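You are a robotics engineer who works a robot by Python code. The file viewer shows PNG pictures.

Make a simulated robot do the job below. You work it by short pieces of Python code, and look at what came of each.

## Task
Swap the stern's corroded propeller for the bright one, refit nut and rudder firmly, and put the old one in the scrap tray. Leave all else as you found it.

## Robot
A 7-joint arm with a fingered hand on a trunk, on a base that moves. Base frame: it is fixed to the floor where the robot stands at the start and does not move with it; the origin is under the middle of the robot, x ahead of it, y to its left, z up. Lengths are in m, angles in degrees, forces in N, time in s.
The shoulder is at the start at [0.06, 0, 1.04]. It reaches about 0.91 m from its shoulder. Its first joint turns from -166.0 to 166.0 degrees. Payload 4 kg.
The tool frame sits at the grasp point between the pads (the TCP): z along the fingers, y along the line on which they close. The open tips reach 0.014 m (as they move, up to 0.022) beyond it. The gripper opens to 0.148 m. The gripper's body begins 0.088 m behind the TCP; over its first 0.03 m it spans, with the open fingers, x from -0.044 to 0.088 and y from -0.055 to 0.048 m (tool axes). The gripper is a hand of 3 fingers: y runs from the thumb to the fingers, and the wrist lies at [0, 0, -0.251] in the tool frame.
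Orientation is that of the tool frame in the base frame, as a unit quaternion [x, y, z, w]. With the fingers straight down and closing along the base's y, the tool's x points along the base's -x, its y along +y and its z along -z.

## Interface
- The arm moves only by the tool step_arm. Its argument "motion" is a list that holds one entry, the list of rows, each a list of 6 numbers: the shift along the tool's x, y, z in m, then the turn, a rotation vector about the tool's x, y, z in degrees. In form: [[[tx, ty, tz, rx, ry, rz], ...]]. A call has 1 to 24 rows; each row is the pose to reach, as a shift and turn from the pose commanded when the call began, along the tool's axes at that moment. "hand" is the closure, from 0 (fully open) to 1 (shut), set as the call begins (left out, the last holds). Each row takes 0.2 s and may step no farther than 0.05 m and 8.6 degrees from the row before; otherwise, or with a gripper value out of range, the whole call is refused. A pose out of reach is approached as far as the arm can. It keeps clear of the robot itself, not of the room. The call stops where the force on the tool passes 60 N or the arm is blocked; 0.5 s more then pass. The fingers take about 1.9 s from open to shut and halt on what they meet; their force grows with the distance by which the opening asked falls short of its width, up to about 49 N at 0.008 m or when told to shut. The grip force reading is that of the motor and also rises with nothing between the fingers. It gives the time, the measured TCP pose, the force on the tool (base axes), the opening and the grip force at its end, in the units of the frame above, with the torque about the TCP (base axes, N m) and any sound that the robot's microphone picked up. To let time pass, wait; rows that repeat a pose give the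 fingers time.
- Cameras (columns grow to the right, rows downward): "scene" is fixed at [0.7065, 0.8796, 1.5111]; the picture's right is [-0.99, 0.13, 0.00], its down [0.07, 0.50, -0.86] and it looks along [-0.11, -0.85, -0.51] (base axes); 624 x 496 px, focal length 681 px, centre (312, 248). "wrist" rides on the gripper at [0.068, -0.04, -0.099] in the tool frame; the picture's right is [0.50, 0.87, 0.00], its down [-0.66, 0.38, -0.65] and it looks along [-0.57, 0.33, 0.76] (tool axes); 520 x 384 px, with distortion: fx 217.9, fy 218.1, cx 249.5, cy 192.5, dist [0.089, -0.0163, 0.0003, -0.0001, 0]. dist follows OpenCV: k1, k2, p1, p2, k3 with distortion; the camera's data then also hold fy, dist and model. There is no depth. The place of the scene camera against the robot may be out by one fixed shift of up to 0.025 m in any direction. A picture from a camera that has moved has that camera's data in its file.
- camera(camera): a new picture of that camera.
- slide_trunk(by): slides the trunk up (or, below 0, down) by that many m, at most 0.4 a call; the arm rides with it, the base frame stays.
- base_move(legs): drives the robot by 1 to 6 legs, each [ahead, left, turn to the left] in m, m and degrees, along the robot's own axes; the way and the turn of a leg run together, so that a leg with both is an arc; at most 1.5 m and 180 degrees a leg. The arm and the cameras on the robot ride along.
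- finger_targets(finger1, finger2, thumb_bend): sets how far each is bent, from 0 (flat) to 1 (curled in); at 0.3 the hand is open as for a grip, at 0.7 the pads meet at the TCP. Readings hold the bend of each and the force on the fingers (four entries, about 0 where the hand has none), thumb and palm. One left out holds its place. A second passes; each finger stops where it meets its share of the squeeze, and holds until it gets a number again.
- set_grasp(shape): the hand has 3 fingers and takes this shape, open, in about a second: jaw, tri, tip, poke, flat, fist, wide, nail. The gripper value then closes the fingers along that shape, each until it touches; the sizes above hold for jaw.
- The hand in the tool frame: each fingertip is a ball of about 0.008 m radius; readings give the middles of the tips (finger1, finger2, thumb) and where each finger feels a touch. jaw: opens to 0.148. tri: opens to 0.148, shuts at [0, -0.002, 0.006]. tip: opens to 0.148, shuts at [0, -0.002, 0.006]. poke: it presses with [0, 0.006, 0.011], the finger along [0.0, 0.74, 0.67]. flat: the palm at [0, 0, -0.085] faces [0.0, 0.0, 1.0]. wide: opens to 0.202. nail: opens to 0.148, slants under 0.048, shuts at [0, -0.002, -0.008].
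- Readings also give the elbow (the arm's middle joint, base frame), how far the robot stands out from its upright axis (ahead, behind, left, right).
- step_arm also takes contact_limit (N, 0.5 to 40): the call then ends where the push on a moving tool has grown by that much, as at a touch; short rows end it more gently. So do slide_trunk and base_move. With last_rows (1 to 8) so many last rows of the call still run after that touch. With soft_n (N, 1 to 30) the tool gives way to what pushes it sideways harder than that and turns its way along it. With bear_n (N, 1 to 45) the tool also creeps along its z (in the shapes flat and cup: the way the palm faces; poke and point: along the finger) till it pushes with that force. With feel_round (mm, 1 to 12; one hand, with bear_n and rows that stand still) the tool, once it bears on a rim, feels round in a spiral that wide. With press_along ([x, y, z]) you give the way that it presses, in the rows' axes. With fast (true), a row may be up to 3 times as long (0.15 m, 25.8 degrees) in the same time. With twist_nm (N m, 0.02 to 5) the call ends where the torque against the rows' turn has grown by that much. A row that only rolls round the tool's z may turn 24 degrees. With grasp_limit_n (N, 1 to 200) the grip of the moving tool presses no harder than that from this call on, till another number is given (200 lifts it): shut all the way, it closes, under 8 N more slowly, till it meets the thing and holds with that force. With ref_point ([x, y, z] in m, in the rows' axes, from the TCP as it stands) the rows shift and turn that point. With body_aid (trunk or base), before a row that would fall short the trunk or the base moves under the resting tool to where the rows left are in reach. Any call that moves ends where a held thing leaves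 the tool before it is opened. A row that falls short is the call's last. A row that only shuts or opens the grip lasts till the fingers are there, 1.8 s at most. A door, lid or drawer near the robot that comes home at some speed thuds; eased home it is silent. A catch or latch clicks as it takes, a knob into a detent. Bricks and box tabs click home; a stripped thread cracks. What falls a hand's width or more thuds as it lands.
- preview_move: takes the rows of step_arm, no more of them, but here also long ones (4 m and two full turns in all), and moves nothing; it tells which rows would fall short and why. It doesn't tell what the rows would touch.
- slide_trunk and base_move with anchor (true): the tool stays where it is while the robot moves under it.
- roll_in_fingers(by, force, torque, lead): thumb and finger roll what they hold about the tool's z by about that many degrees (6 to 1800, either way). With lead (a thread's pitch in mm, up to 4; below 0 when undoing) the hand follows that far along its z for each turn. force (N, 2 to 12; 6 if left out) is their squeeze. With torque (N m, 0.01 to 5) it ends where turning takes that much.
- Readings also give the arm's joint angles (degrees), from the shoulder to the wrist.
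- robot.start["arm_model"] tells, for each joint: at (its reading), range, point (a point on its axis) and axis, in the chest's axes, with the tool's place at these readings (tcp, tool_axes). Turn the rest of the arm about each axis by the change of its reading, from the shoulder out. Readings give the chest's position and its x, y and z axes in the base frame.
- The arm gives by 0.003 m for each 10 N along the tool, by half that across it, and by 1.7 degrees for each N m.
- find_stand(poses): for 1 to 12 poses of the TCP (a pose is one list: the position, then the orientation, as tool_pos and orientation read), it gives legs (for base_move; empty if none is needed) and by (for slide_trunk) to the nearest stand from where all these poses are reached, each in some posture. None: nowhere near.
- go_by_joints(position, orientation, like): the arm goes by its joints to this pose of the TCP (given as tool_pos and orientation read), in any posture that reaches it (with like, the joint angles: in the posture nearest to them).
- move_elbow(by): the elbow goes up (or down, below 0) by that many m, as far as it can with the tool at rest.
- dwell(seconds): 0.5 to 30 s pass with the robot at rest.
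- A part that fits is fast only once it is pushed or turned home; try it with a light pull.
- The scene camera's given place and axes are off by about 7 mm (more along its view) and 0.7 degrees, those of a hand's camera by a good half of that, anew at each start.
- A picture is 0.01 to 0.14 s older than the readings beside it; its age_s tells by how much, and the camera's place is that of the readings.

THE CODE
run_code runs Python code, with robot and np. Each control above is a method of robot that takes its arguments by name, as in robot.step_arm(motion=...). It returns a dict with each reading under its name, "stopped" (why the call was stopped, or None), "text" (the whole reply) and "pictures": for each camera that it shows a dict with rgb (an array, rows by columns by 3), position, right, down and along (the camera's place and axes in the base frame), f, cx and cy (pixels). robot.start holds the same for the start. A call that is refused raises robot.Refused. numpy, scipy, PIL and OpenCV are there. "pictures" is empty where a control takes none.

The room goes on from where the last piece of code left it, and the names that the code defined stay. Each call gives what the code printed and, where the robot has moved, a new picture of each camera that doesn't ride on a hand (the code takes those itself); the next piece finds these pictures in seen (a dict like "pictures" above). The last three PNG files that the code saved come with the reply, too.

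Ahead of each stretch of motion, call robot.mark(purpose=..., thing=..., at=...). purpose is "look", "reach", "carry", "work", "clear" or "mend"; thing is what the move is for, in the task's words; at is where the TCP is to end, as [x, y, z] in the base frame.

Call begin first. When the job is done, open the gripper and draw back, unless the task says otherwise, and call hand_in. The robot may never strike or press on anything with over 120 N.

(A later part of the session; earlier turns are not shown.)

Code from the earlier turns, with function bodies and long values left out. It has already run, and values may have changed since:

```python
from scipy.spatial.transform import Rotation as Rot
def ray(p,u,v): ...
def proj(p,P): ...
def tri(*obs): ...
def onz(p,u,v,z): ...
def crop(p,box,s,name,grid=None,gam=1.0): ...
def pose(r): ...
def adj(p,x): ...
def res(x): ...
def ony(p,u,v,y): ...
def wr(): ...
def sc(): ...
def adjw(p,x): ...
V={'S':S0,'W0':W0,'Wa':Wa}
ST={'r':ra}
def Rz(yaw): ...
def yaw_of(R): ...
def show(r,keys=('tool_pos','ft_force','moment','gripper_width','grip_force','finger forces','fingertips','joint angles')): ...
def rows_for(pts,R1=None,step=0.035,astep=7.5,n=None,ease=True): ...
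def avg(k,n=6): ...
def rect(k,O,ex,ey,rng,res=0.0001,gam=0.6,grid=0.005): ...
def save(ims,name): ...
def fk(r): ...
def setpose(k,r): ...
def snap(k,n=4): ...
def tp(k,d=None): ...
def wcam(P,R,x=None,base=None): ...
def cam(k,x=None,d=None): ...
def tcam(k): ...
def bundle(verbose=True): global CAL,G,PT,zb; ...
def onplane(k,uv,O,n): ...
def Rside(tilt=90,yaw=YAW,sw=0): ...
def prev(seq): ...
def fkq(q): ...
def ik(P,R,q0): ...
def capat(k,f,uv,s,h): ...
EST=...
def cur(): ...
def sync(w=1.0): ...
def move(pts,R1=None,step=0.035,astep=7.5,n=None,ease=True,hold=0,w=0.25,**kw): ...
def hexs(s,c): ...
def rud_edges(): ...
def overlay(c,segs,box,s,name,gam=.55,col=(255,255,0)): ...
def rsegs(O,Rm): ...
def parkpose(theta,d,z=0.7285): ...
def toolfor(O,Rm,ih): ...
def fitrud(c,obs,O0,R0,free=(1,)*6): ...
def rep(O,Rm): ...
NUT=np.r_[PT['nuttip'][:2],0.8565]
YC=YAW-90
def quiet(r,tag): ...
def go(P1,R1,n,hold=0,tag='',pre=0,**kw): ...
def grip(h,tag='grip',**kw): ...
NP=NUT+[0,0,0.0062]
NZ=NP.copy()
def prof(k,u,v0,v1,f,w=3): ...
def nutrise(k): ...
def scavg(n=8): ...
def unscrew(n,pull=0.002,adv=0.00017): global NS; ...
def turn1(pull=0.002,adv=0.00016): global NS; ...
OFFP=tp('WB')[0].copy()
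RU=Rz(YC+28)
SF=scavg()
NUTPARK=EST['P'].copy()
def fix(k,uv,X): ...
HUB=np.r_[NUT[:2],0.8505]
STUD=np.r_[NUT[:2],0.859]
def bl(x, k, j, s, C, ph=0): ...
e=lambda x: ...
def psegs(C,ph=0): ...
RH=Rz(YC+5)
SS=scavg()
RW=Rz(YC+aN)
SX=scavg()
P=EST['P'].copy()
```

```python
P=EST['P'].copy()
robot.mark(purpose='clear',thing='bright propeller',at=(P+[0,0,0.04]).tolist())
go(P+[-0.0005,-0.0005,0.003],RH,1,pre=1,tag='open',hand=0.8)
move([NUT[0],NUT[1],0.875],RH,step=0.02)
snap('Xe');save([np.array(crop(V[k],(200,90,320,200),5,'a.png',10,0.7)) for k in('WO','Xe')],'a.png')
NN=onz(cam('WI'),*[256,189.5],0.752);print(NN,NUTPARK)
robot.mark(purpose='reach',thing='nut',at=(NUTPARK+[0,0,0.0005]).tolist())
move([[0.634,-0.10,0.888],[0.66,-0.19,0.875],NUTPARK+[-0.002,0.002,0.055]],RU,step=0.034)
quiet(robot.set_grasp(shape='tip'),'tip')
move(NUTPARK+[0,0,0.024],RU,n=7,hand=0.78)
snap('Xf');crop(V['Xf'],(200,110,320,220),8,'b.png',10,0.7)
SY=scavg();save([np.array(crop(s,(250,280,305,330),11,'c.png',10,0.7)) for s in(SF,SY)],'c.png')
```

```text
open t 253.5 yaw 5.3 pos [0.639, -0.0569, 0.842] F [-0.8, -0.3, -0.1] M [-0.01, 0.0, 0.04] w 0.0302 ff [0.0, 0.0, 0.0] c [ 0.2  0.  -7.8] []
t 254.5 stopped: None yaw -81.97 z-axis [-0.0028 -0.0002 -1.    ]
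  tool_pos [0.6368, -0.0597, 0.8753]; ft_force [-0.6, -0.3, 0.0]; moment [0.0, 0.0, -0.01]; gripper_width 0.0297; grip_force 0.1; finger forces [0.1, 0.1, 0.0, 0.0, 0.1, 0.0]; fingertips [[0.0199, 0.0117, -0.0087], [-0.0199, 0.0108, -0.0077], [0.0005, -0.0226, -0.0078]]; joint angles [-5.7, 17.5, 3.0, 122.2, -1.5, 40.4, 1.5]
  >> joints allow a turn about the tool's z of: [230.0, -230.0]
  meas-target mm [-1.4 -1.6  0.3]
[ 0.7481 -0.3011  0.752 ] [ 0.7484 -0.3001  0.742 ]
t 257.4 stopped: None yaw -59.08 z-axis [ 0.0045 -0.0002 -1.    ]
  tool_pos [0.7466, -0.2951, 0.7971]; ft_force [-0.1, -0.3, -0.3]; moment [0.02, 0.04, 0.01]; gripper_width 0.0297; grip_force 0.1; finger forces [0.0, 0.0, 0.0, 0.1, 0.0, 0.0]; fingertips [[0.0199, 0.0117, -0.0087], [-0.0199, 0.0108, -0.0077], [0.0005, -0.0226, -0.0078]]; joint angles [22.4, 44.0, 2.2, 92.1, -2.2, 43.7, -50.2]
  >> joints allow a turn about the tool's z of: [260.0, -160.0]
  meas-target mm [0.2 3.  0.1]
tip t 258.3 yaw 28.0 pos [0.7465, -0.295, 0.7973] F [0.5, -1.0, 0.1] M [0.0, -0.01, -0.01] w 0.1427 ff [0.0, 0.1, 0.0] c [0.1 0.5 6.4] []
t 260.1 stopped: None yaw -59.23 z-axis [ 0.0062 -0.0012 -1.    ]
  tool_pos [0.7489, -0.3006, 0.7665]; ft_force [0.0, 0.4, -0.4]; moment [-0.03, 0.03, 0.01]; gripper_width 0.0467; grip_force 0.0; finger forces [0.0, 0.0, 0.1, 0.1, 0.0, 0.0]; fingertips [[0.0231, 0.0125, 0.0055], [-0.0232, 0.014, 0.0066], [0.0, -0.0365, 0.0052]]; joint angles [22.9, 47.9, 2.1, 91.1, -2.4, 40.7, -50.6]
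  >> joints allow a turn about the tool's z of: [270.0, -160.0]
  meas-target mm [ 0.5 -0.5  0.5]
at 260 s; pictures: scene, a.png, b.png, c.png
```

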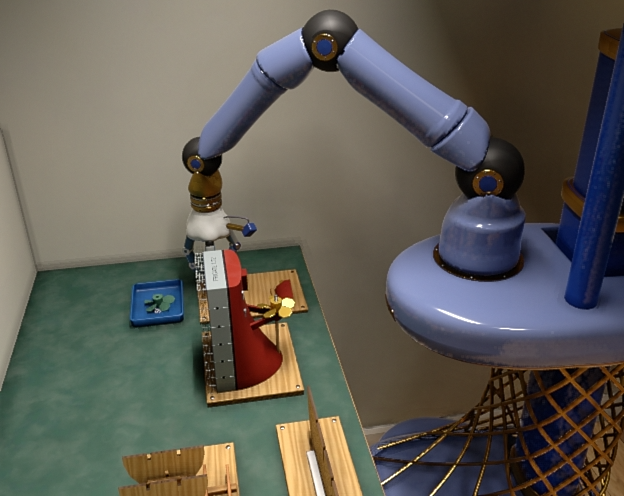

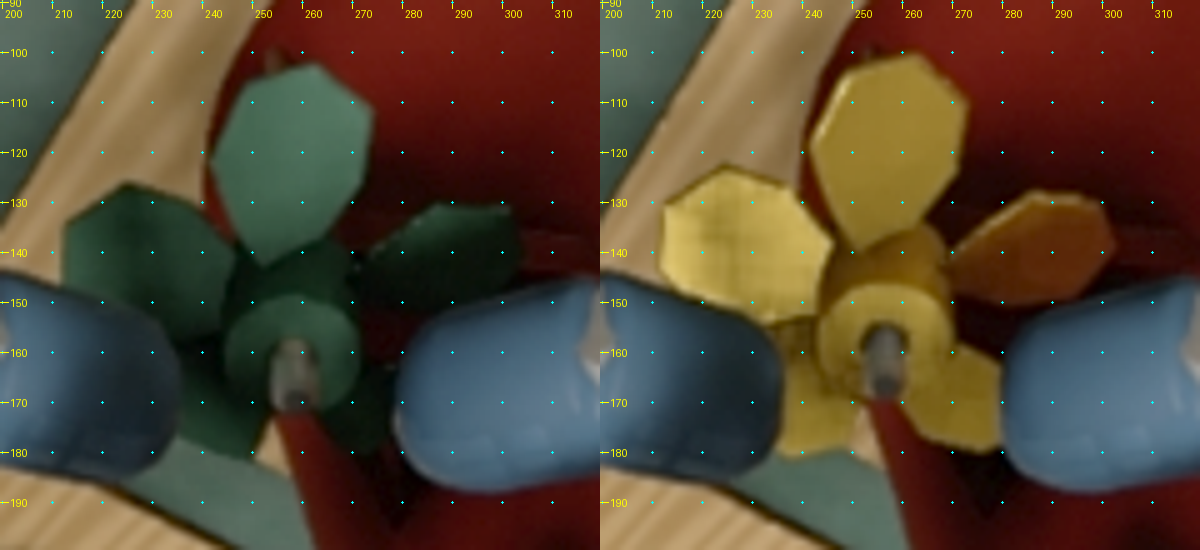

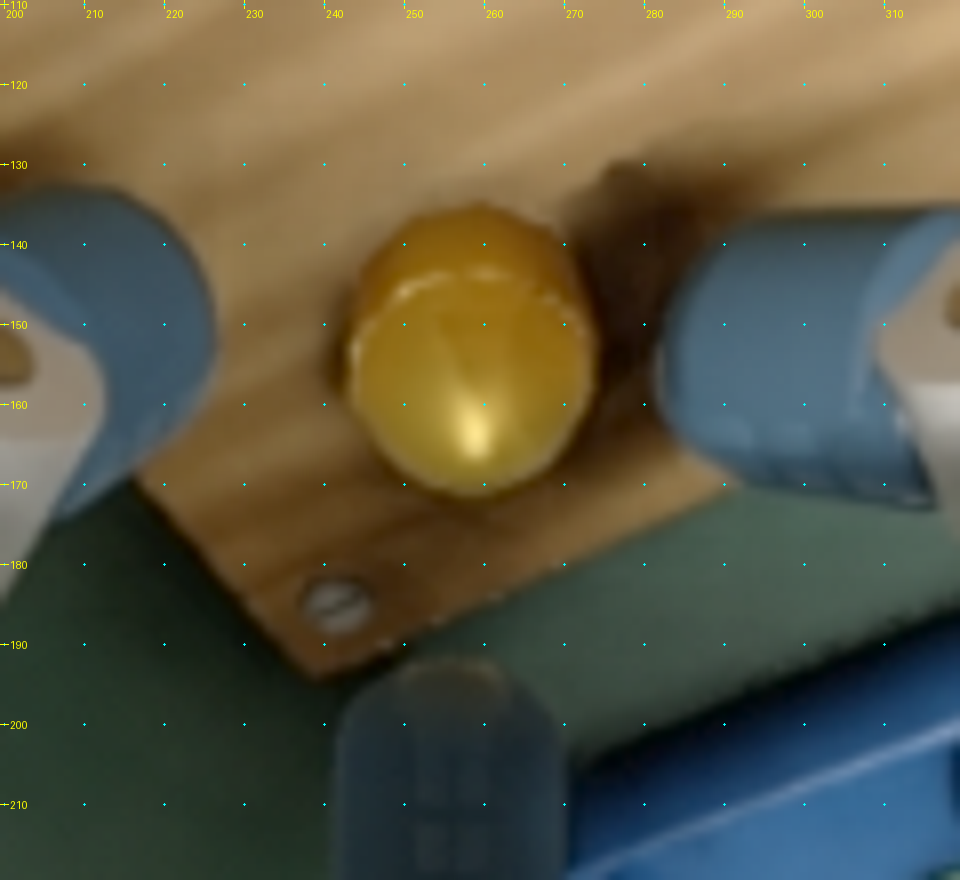

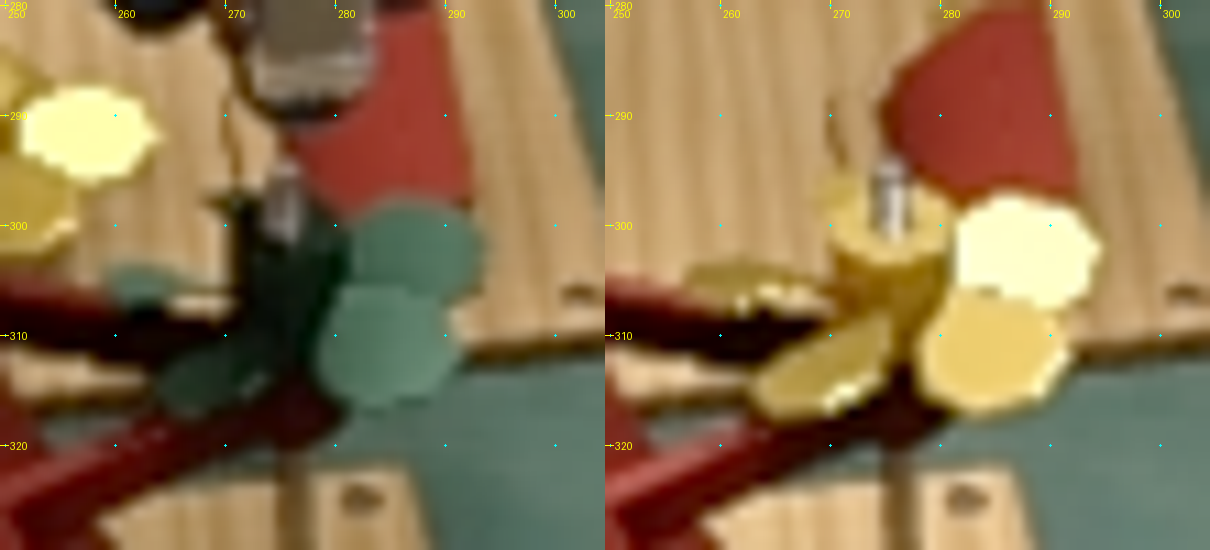

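```python
print('EST',EST, 'NUTPARK',NUTPARK,'NUT',NUT,'NP',NP,'NZ',NZ,'OFFP',OFFP,'STUD',STUD,'HUB',HUB)
snap('Xg')
im1=np.array(crop(V['Xg'],(190,100,330,240),5,'a.png',10,.7))
im2=np.array(crop(V['Xf'],(190,100,330,240),5,'a.png',10,.7))
save([im1,im2],'a.png')
ims=[np.array(crop(V[k],(190,120,330,260),4,'b.png',10,.7)) for k in ('WB','WC','WF')]
save(ims,'b.png')
crop(sc(),(0,0,624,496),2,'c.png')
```

```text
EST {'P': array([ 0.748525, -0.300225,  0.766125]), 'R': array([[-0.51135294,  0.8593694 ,  0.0015517 ],
       [ 0.85937015,  0.51135394, -0.00030691],
       [-0.00105722,  0.00117655, -0.99999875]])} NUTPARK [ 0.7484 -0.3001  0.742 ] NUT [ 0.63822243 -0.05809708  0.8565    ] NP [ 0.63815807 -0.05774765  0.8627    ] NZ [ 0.63815807 -0.05774765  0.86676   ] OFFP [ 0.6381064  -0.05649219  0.86946377] STUD [ 0.63822243 -0.05809708  0.859     ] HUB [ 0.63822243 -0.05809708  0.8505    ]
at 260 s; pictures: a.png, b.png, c.png
```

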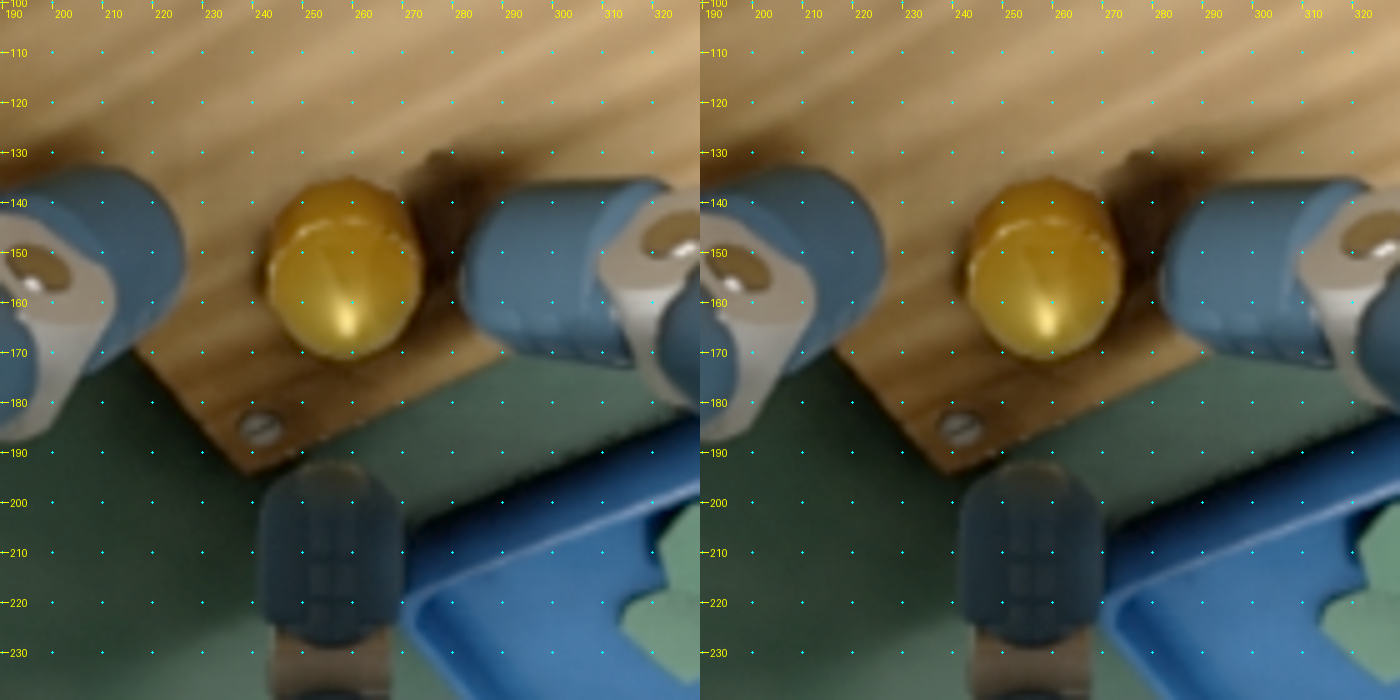

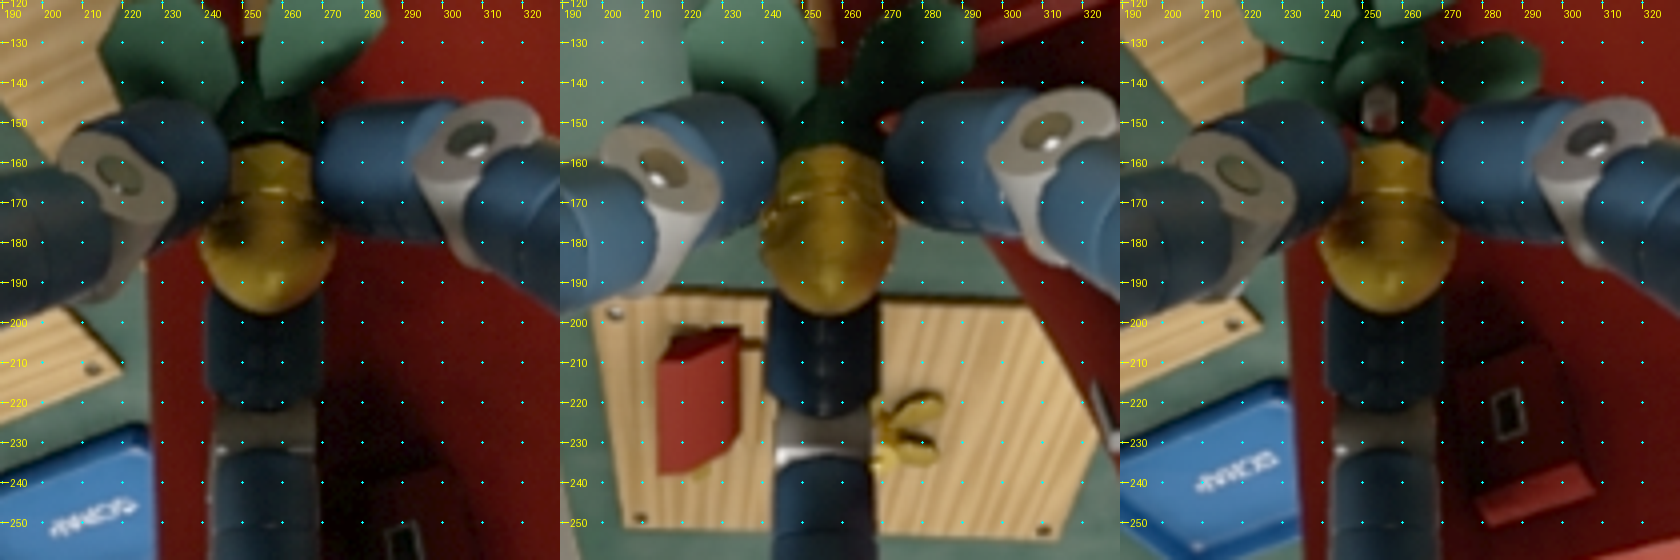

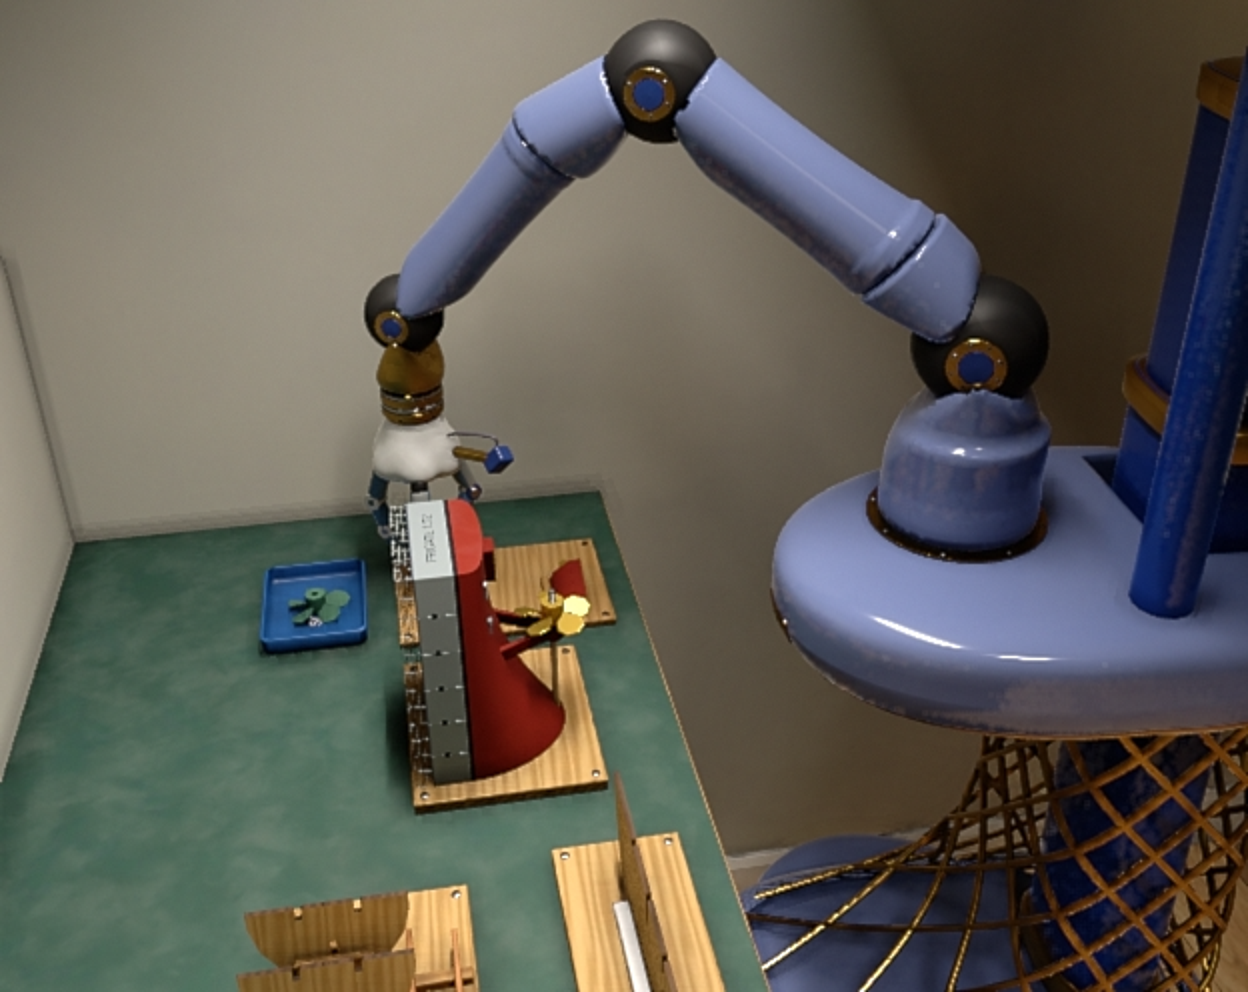

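```python
c=cam('Xg');P,R=tp('Xg')
print(P,R.round(3))
lum=lambda a:a@[.3,.59,.11]
far=onz(c,258.4,135.2,0.7285);print('far',far,R.T@(far-P))
for z in (0.7285+0.010,0.7285+0.012):
    l=onz(c,242.7,154.5,z);r=onz(c,274.3,154,z);print(z,(l+r)/2,np.linalg.norm(l-r),R.T@((l+r)/2-P))
tip=onz(c,258.8,165,0.7285+0.0235);print('tip',tip,R.T@(tip-P))
def nutsegs(C,ax=np.array([0,0,1.]),r=0.0098,h=0.011,H=0.0235):
    u=np.cross(ax,[1,0,0]);u/=np.linalg.norm(u);v=np.cross(ax,u);S=[]
    for hh in (0,h):
        q=[C+hh*ax+r*(np.cos(a)*u+np.sin(a)*v) for a in np.linspace(0,2*np.pi,25)]
        S+=list(zip(q[:-1],q[1:]))
    S.append((C,C+H*ax));return S
ims=[]
for C in ([0.7482,-0.3005,0.7285],[(l+r)[0]/2,(l+r)[1]/2,0.7285]):
    ims.append(overlay(c,nutsegs(np.array(C)),(220,120,300,200),9,'a.png',.7))
save(ims,'a.png')
```

```text
[ 0.74808776 -0.30064736  0.76679952] [[-0.512  0.859  0.005]
 [ 0.859  0.512 -0.002]
 [-0.004  0.003 -1.   ]]
far [ 0.74   -0.2946  0.7285] [ 0.009491   -0.0039706   0.03824907]
0.7385 [ 0.74815 -0.299    0.7385 ] 0.022141589825484524 [0.00149994 0.00081116 0.02829616]
0.7405 [ 0.74705 -0.29845  0.7405 ] 0.02178302091079195 [0.00252703 0.0001534  0.02628993]
tip [ 0.7479 -0.299   0.752 ] [0.00157235 0.00063694 0.01479516]
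at 260 s; pictures: a.png
```

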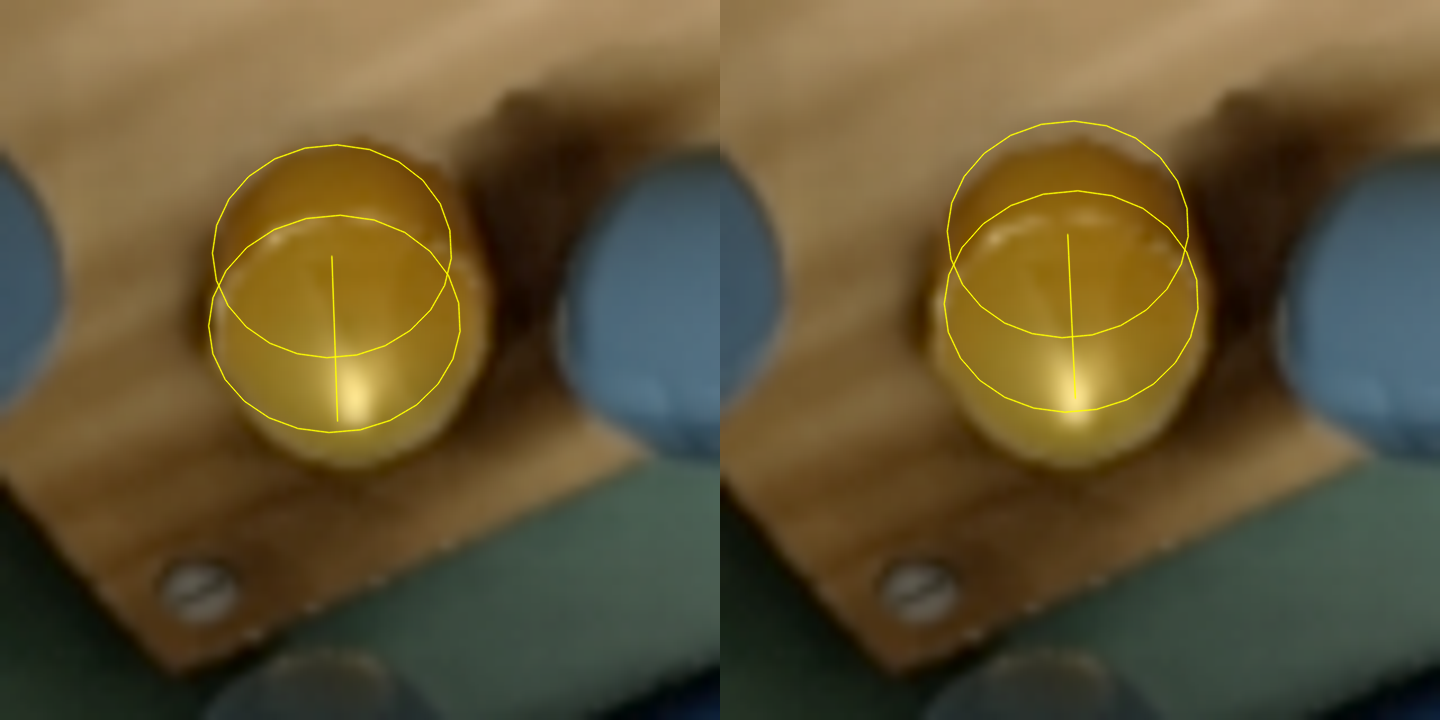

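```python
def fitnut(c,far,l,r,near,ax,C0,rad=0.011):
    pass
ims=[]
c=tcam('WF')
for C in ([0,-0.0005,0.0125],[-0.001,0.000,0.0115]):
    ims.append(overlay(c,nutsegs(np.array(C),np.array([0,0,-1.]),r=0.0108),(216,135,296,215),7,'a.png',.7))
c=tcam('Xg')
ims.append(overlay(c,nutsegs(np.array([0.0,0.0015,0.0383]),np.array([0,0,-1.]),r=0.0108),(216,115,296,195),7,'a.png',.7))
save(ims,'a.png')
c=tcam('WF')
for z in (0.011,0.012,0.013): print(z,onz(c,255.7,155.5,z), onz(c,255.7,166.5,z-0.011))
l=onz(c,238.3,179,0.001);r=onz(c,273.5,179,0.001);print(l,r,(l+r)/2,np.linalg.norm(l-r))
```

```text
0.011 [ 0.0087 -0.0062  0.011 ] [ 0.0081 -0.006   0.    ]
0.012 [ 0.0081 -0.0058  0.012 ] [ 0.0075 -0.0057  0.001 ]
0.013 [ 0.0076 -0.0055  0.013 ] [ 0.007  -0.0053  0.002 ]
[-0.0058 -0.01    0.001 ] [0.0053 0.0085 0.001 ] [-0.00025 -0.00075  0.001  ] 0.021574522010927612
at 260 s; pictures: a.png
```

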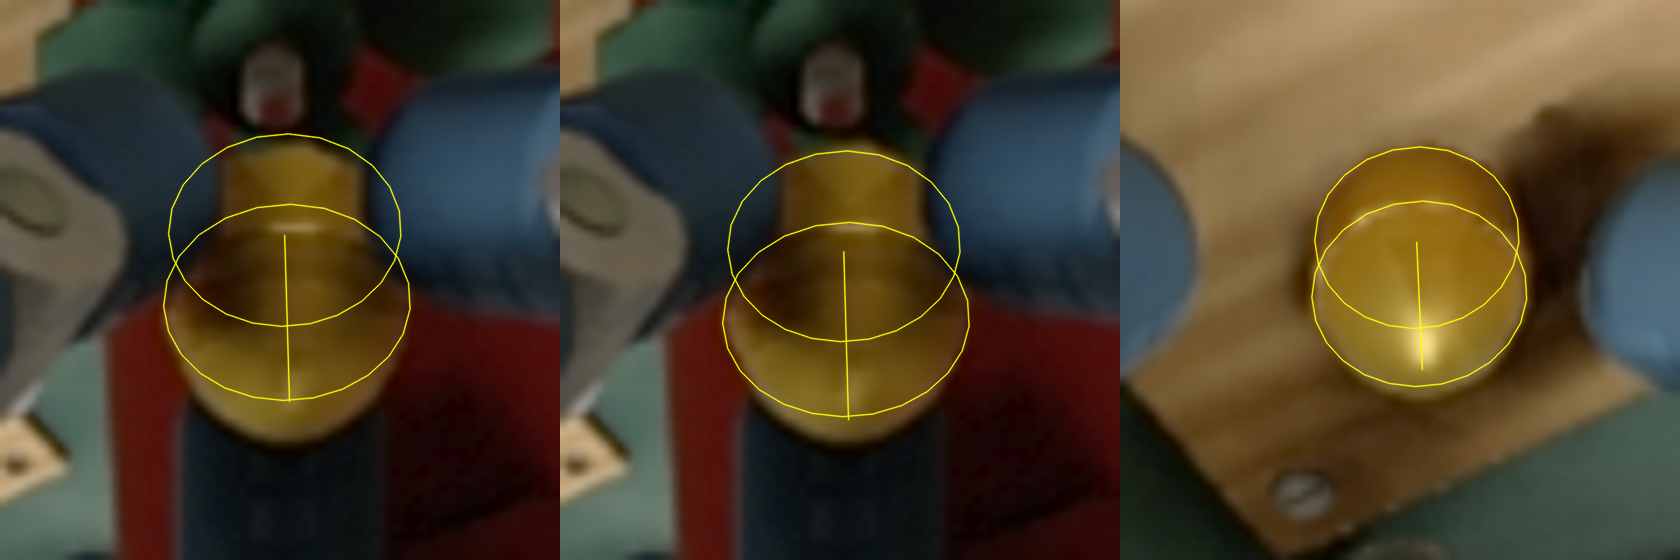

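```python
T=np.array([0.7494,-0.2993,0.7427])
robot.mark(purpose='reach',thing='nut',at=list(T))
move([T],RU,n=5,hold=1,hand=0.80,contact_limit=5)
grip(0.9,grasp_limit_n=9)
snap('Xh')
ims=[np.array(crop(V[k],(190,120,330,260),5,'b.png',10,.7)) for k in ('Xh','WF')]
save(ims,'a.png');print(ST['r']['text'])
```

```text
t 261.7 stopped: None yaw -59.23 z-axis [ 0.0045 -0.0002 -1.    ]
  tool_pos [0.7492, -0.3004, 0.7445]; ft_force [-0.1, 0.4, -0.5]; moment [0.01, -0.03, 0.01]; gripper_width 0.0285; grip_force 0.1; finger forces [0.0, 0.0, 0.0, 0.0, 0.0, 0.1]; fingertips [[0.0193, 0.0123, 0.0057], [-0.0192, 0.0124, 0.0048], [0.0, -0.0231, 0.0053]]; joint angles [22.6, 50.8, 2.0, 90.3, -2.5, 38.6, -50.3]
  >> joints allow a turn about the tool's z of: [270.0, -160.0]
  meas-target mm [-0.2 -1.1  1.8]
grip t 262.8 yaw 28.0 pos [0.7491, -0.3004, 0.7445] F [-0.24, -0.2, 0.31] M [-0.03, 0.02, 0.01] w 0.018 ff [5.3, 5.5, 5.4] c [0.7 0.3 6.7] []
time_s: 262.8
tool_pos: [0.7491, -0.3004, 0.7445]
orientation: [0.494, 0.869, 0.001, 0.003]
ft_force: [0.1, 0.1, -0.1]
mean force: [-0.24, -0.2, 0.31]
moment: [-0.03, 0.02, 0.01]
gripper_width: 0.018
grip_force: 7.5
shape: tip
bend: [0.65, 0.65, 0.65]
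finger forces: [5.3, 5.5, 0.0, 0.0, 5.4, 0.0]
fingertips: [[0.015, 0.0081, 0.007], [-0.0132, 0.0094, 0.0069], [0.0002, -0.0165, 0.0063]]
touch: [[0.0091, 0.0068, 0.0062], [-0.0108, 0.0052, 0.0054], [-0.0008, -0.0098, 0.0065]]
joint angles: [22.6, 50.8, 2.0, 90.4, -2.5, 38.5, -50.3]
elbow: [0.5328, -0.2193, 1.2209]
joints allow a turn about the tool's z of: [270.0, -160.0]
trunk travel left (down, up): [-0.474, 0.116]
robot x, y, heading: [0.2123, -0.1139, -0.1]
stands out: [0.598, 0.35, 0.318, 0.32]
chest position: [0.2093, -0.1114, 1.0387]
chest axes: [[1.0, -0.0034, -0.0001], [0.0034, 1.0, 0.0], [0.0001, 0.0, 1.0]]
at 263 s; pictures: scene, b.png, a.png
```

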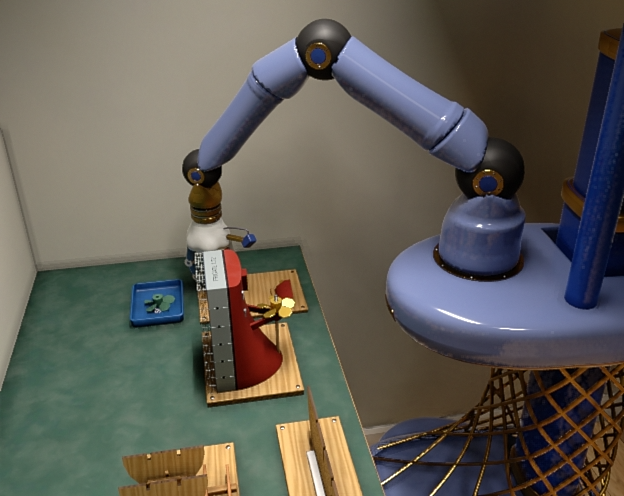

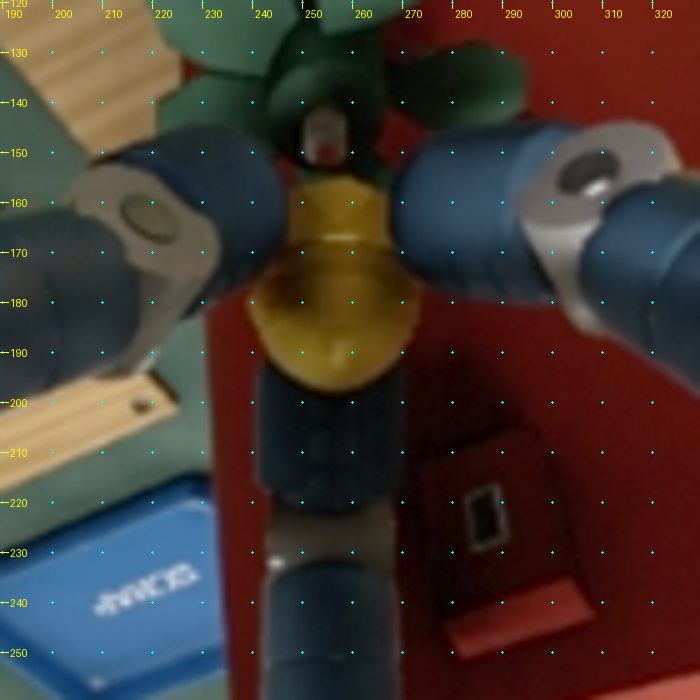

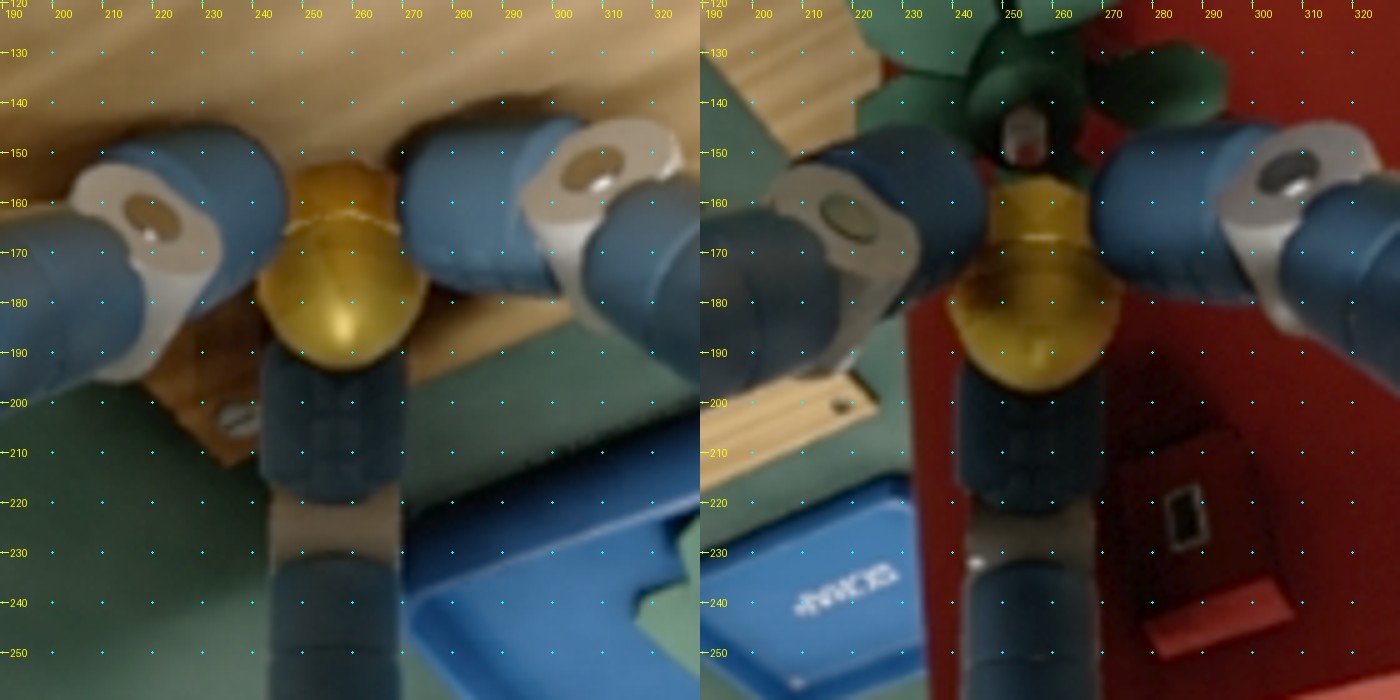

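```python
T=np.array([NUT[0],NUT[1]+0.0004,0.893])
robot.mark(purpose='carry',thing='nut',at=[NUT[0],NUT[1],0.871])
R29=Rz(YC+29)
move([(0.7485,-0.299,0.765),(0.725,-0.28,0.80),(0.655,-0.19,0.88),(0.630,-0.10,0.907),(T[0]-0.001,T[1]-0.006,0.903),T],R29,step=0.035,hold=1)
snap('Xi')
ims=[np.array(crop(V[k],(205,110,305,210),7,'b.png',10,.55)) for k in ('Xi','WF')]
save(ims,'a.png');print(tp('WF')[0],tp('Xi')[0])
```

```text
t 266.0 stopped: None yaw -58.41 z-axis [-0.0049 -0.0087 -1.    ]
  tool_pos [0.6385, -0.0589, 0.8932]; ft_force [0.5, -0.5, -0.1]; moment [0.03, 0.0, 0.0]; gripper_width 0.0186; grip_force 9.1; finger forces [7.2, 7.9, 0.1, 0.0, 7.4, 0.0]; fingertips [[0.0141, 0.0083, 0.005], [-0.0144, 0.0081, 0.0048], [0.0002, -0.0165, 0.0063]]; joint angles [-0.3, 15.7, 9.3, 120.9, -4.1, 44.1, -19.6]
  >> touch: [[0.0085, 0.0045, 0.0048], [-0.0102, 0.0046, 0.0051], [-0.0013, -0.0104, 0.0046]]
  >> joints allow a turn about the tool's z of: [250.0, -210.0]
  meas-target mm [ 0.3 -1.2  0.2]
[ 0.63687444 -0.05697852  0.89823913] [ 0.63865229 -0.05864732  0.89337816]
at 266 s; pictures: scene, b.png, a.png
```

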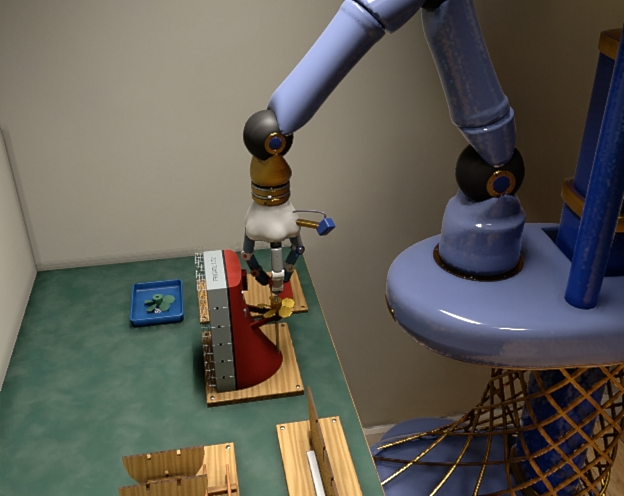

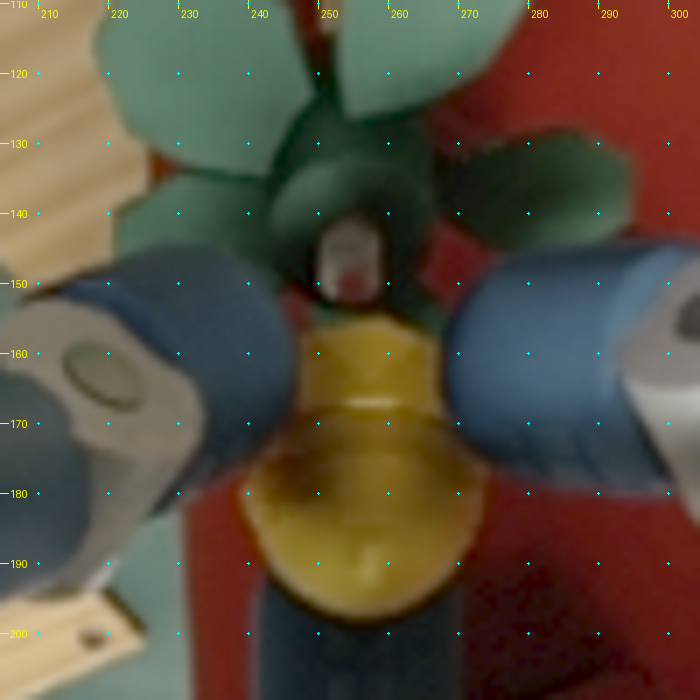

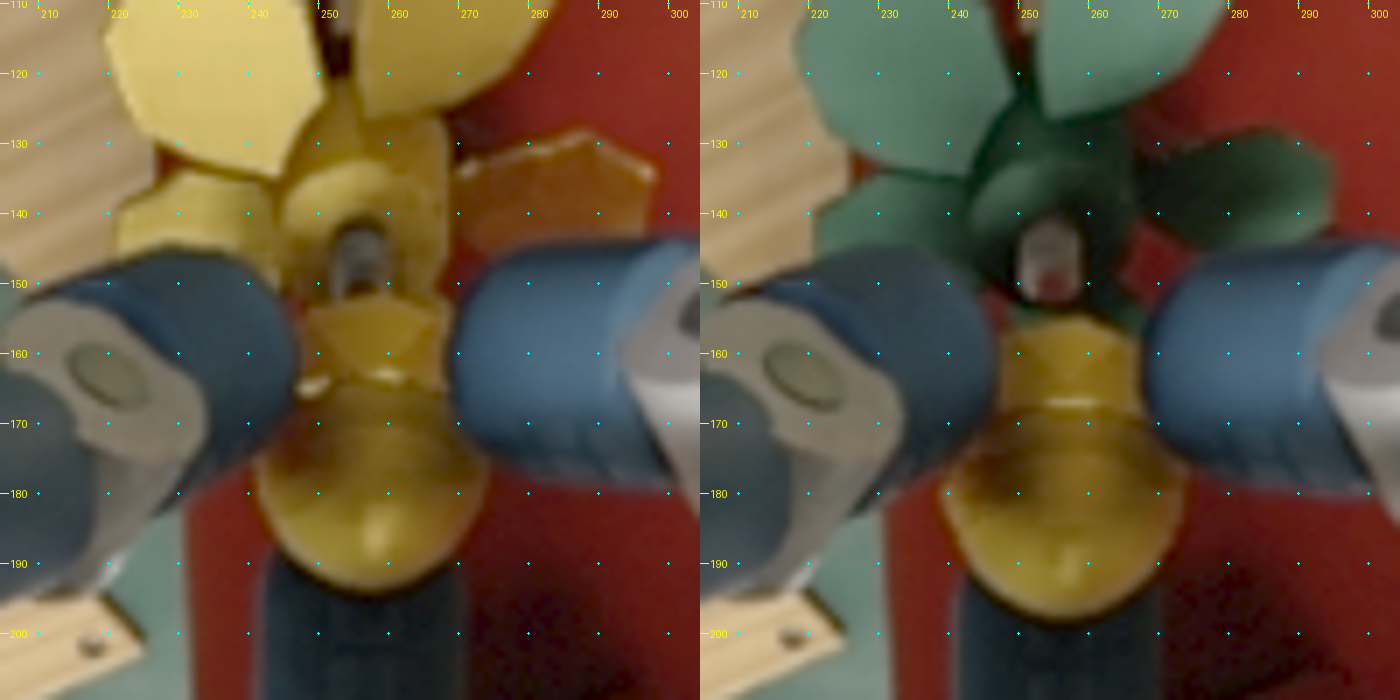

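```python
def circ(C,r,ax=np.array([0,0,1.]),n=24):
    u=np.cross(ax,[1,0,0]);u/=np.linalg.norm(u);v=np.cross(ax,u)
    q=[np.array(C)+r*(np.cos(a)*u+np.sin(a)*v) for a in np.linspace(0,2*np.pi,n+1)]
    return list(zip(q[:-1],q[1:]))
k='Xi';c=cam(k);P,R=tp(k)
Cn=P+R@np.array([0.0001,-0.0002,0.0145])
S=nutsegs(Cn,-R[:,2],r=0.0108)+circ(HUB,0.0095)+circ(STUD,0.003)+circ(HUB,0.003)
im=overlay(c,S,(225,115,290,200),11,'a.png',.55,(0,255,255))
s=scavg(8);V['Stmp']=s
im2=overlay(cam('Stmp'),nutsegs(Cn,-R[:,2],r=0.0108)[-1:]+circ(Cn,0.0108)+[(HUB,STUD)],(245,250,310,335),11,'b.png',.7,(0,255,255))
save([im,im2],'a.png');print(Cn,Cn-STUD, R[:,2])
```

```text
[ 0.63835642 -0.05878421  0.8788801 ] [ 0.00013399 -0.00068712  0.0198801 ] [-0.00504177 -0.0081078  -0.99995442]
at 266 s; pictures: b.png, a.png
```

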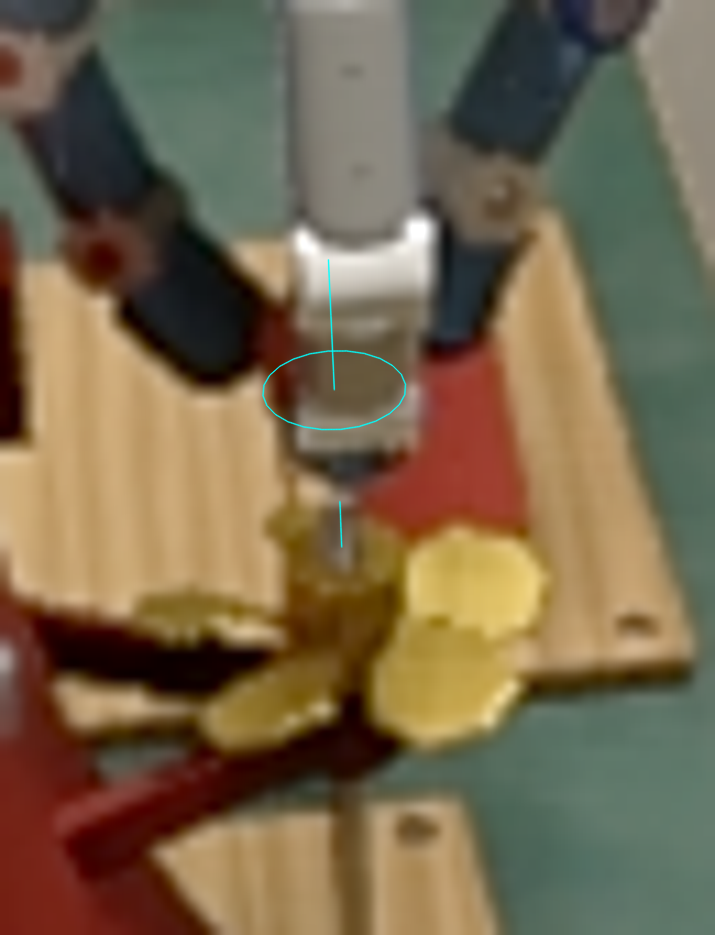

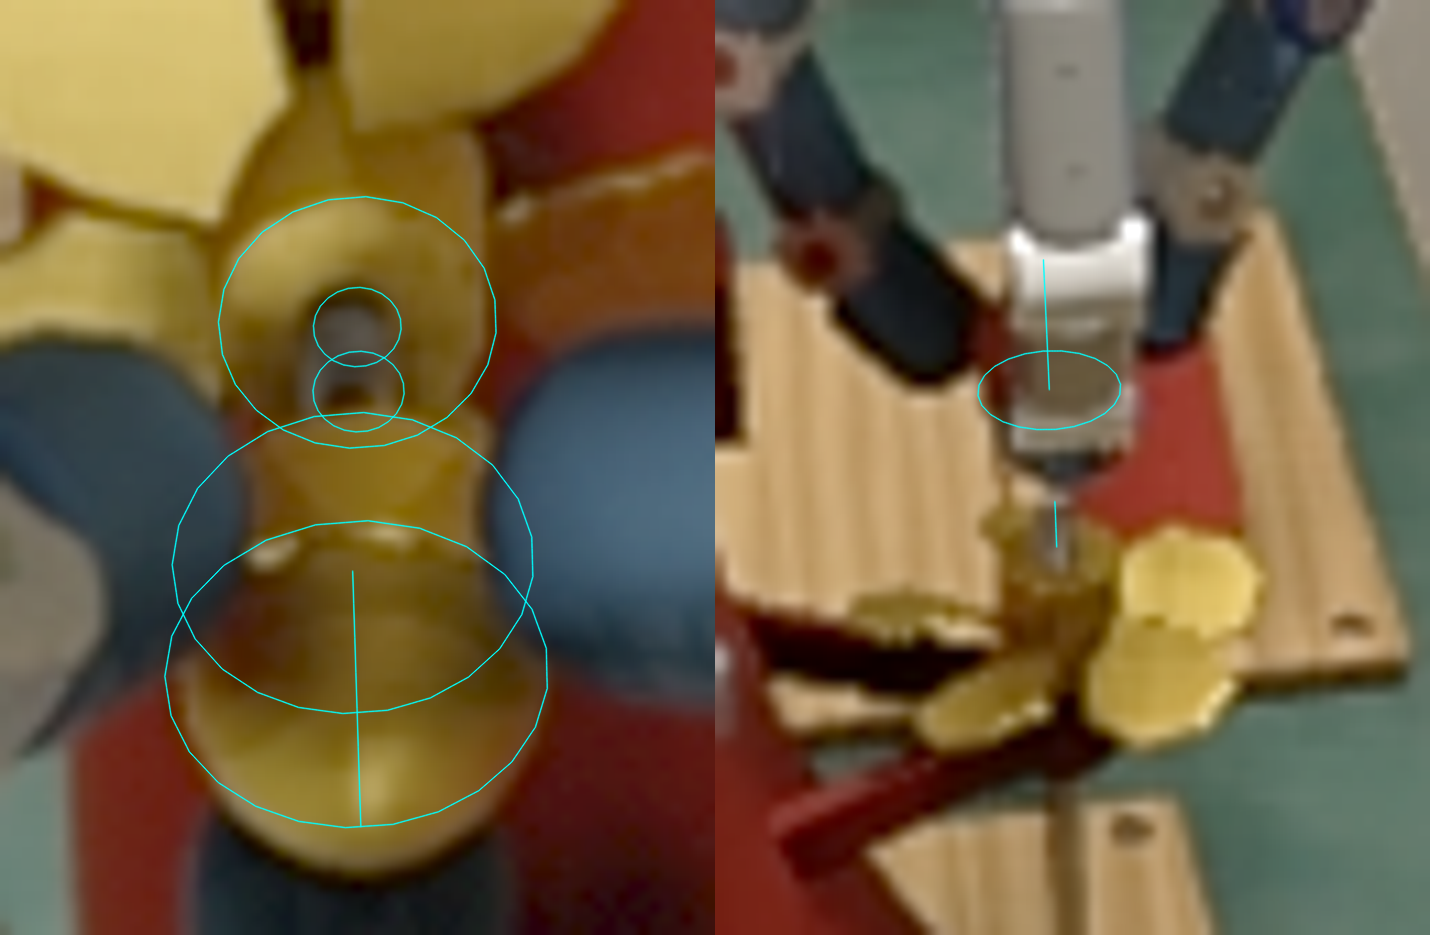

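```python
T=np.array([0.6381,-0.0585,0.866])
P0,R0=cur()
zs=[0.887,0.881,0.877,0.875,0.8735,0.872,0.871,0.870,0.869,0.868,0.867,0.866]
rv=Rot.from_matrix(R0.T@R29).as_rotvec(degrees=True)
rows=[list(map(float,np.r_[R0.T@(np.array([T[0],T[1],z])-P0),rv])) for z in zs]
r=show(robot.step_arm(motion=[rows],contact_limit=3))
EST['P']=T.copy();EST['R']=R29
if r['stopped']: EST['P'][2]=r['tool_pos'][2]
snap('Xj')
ims=[np.array(crop(V[k],(205,110,305,210),7,'b.png',10,.55)) for k in ('Xj','WB')]
save(ims,'a.png');print(tp('WB')[0],tp('Xj')[0]);print(nutrise('Xj'),nutrise('WB'))
```

```text
t 268.2 stopped: stopped in row 8: the force on the tool changed by as much as was asked; the commanded pose now lies on the row's line, as far along as the tool got yaw -58.31 z-axis [ 0.0045 -0.0002 -1.    ]
  tool_pos [0.639, -0.0595, 0.8687]; ft_force [-1.1, -1.8, -2.4]; moment [-0.01, 0.0, -0.01]; gripper_width 0.0184; grip_force 9.0; finger forces [6.6, 7.9, 0.0, 0.0, 9.0, 0.1]; fingertips [[0.0141, 0.0083, 0.005], [-0.0147, 0.0086, 0.006], [-0.0002, -0.0159, 0.0048]]; joint angles [-0.3, 18.1, 9.1, 122.8, -4.4, 39.1, -19.6]
  >> touch: [[0.0093, 0.0053, 0.0051], [-0.0103, 0.0049, 0.0062], [-0.0014, -0.0107, 0.005]]
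  >> joints allow a turn about the tool's z of: [250.0, -200.0]
  >> stopped in row 8: the force on the tool changed by as much as was asked; the commanded pose now lies on the row's line, as far along as the tool got
[ 0.6381064  -0.05649219  0.86946377] [ 0.63813466 -0.05917588  0.86940334]
(array([193.15]), array([125.6]), np.float64(67.55000000000001)) (array([196.9]), array([127.85]), np.float64(69.05000000000001))
at 268 s; pictures: scene, b.png, a.png
```

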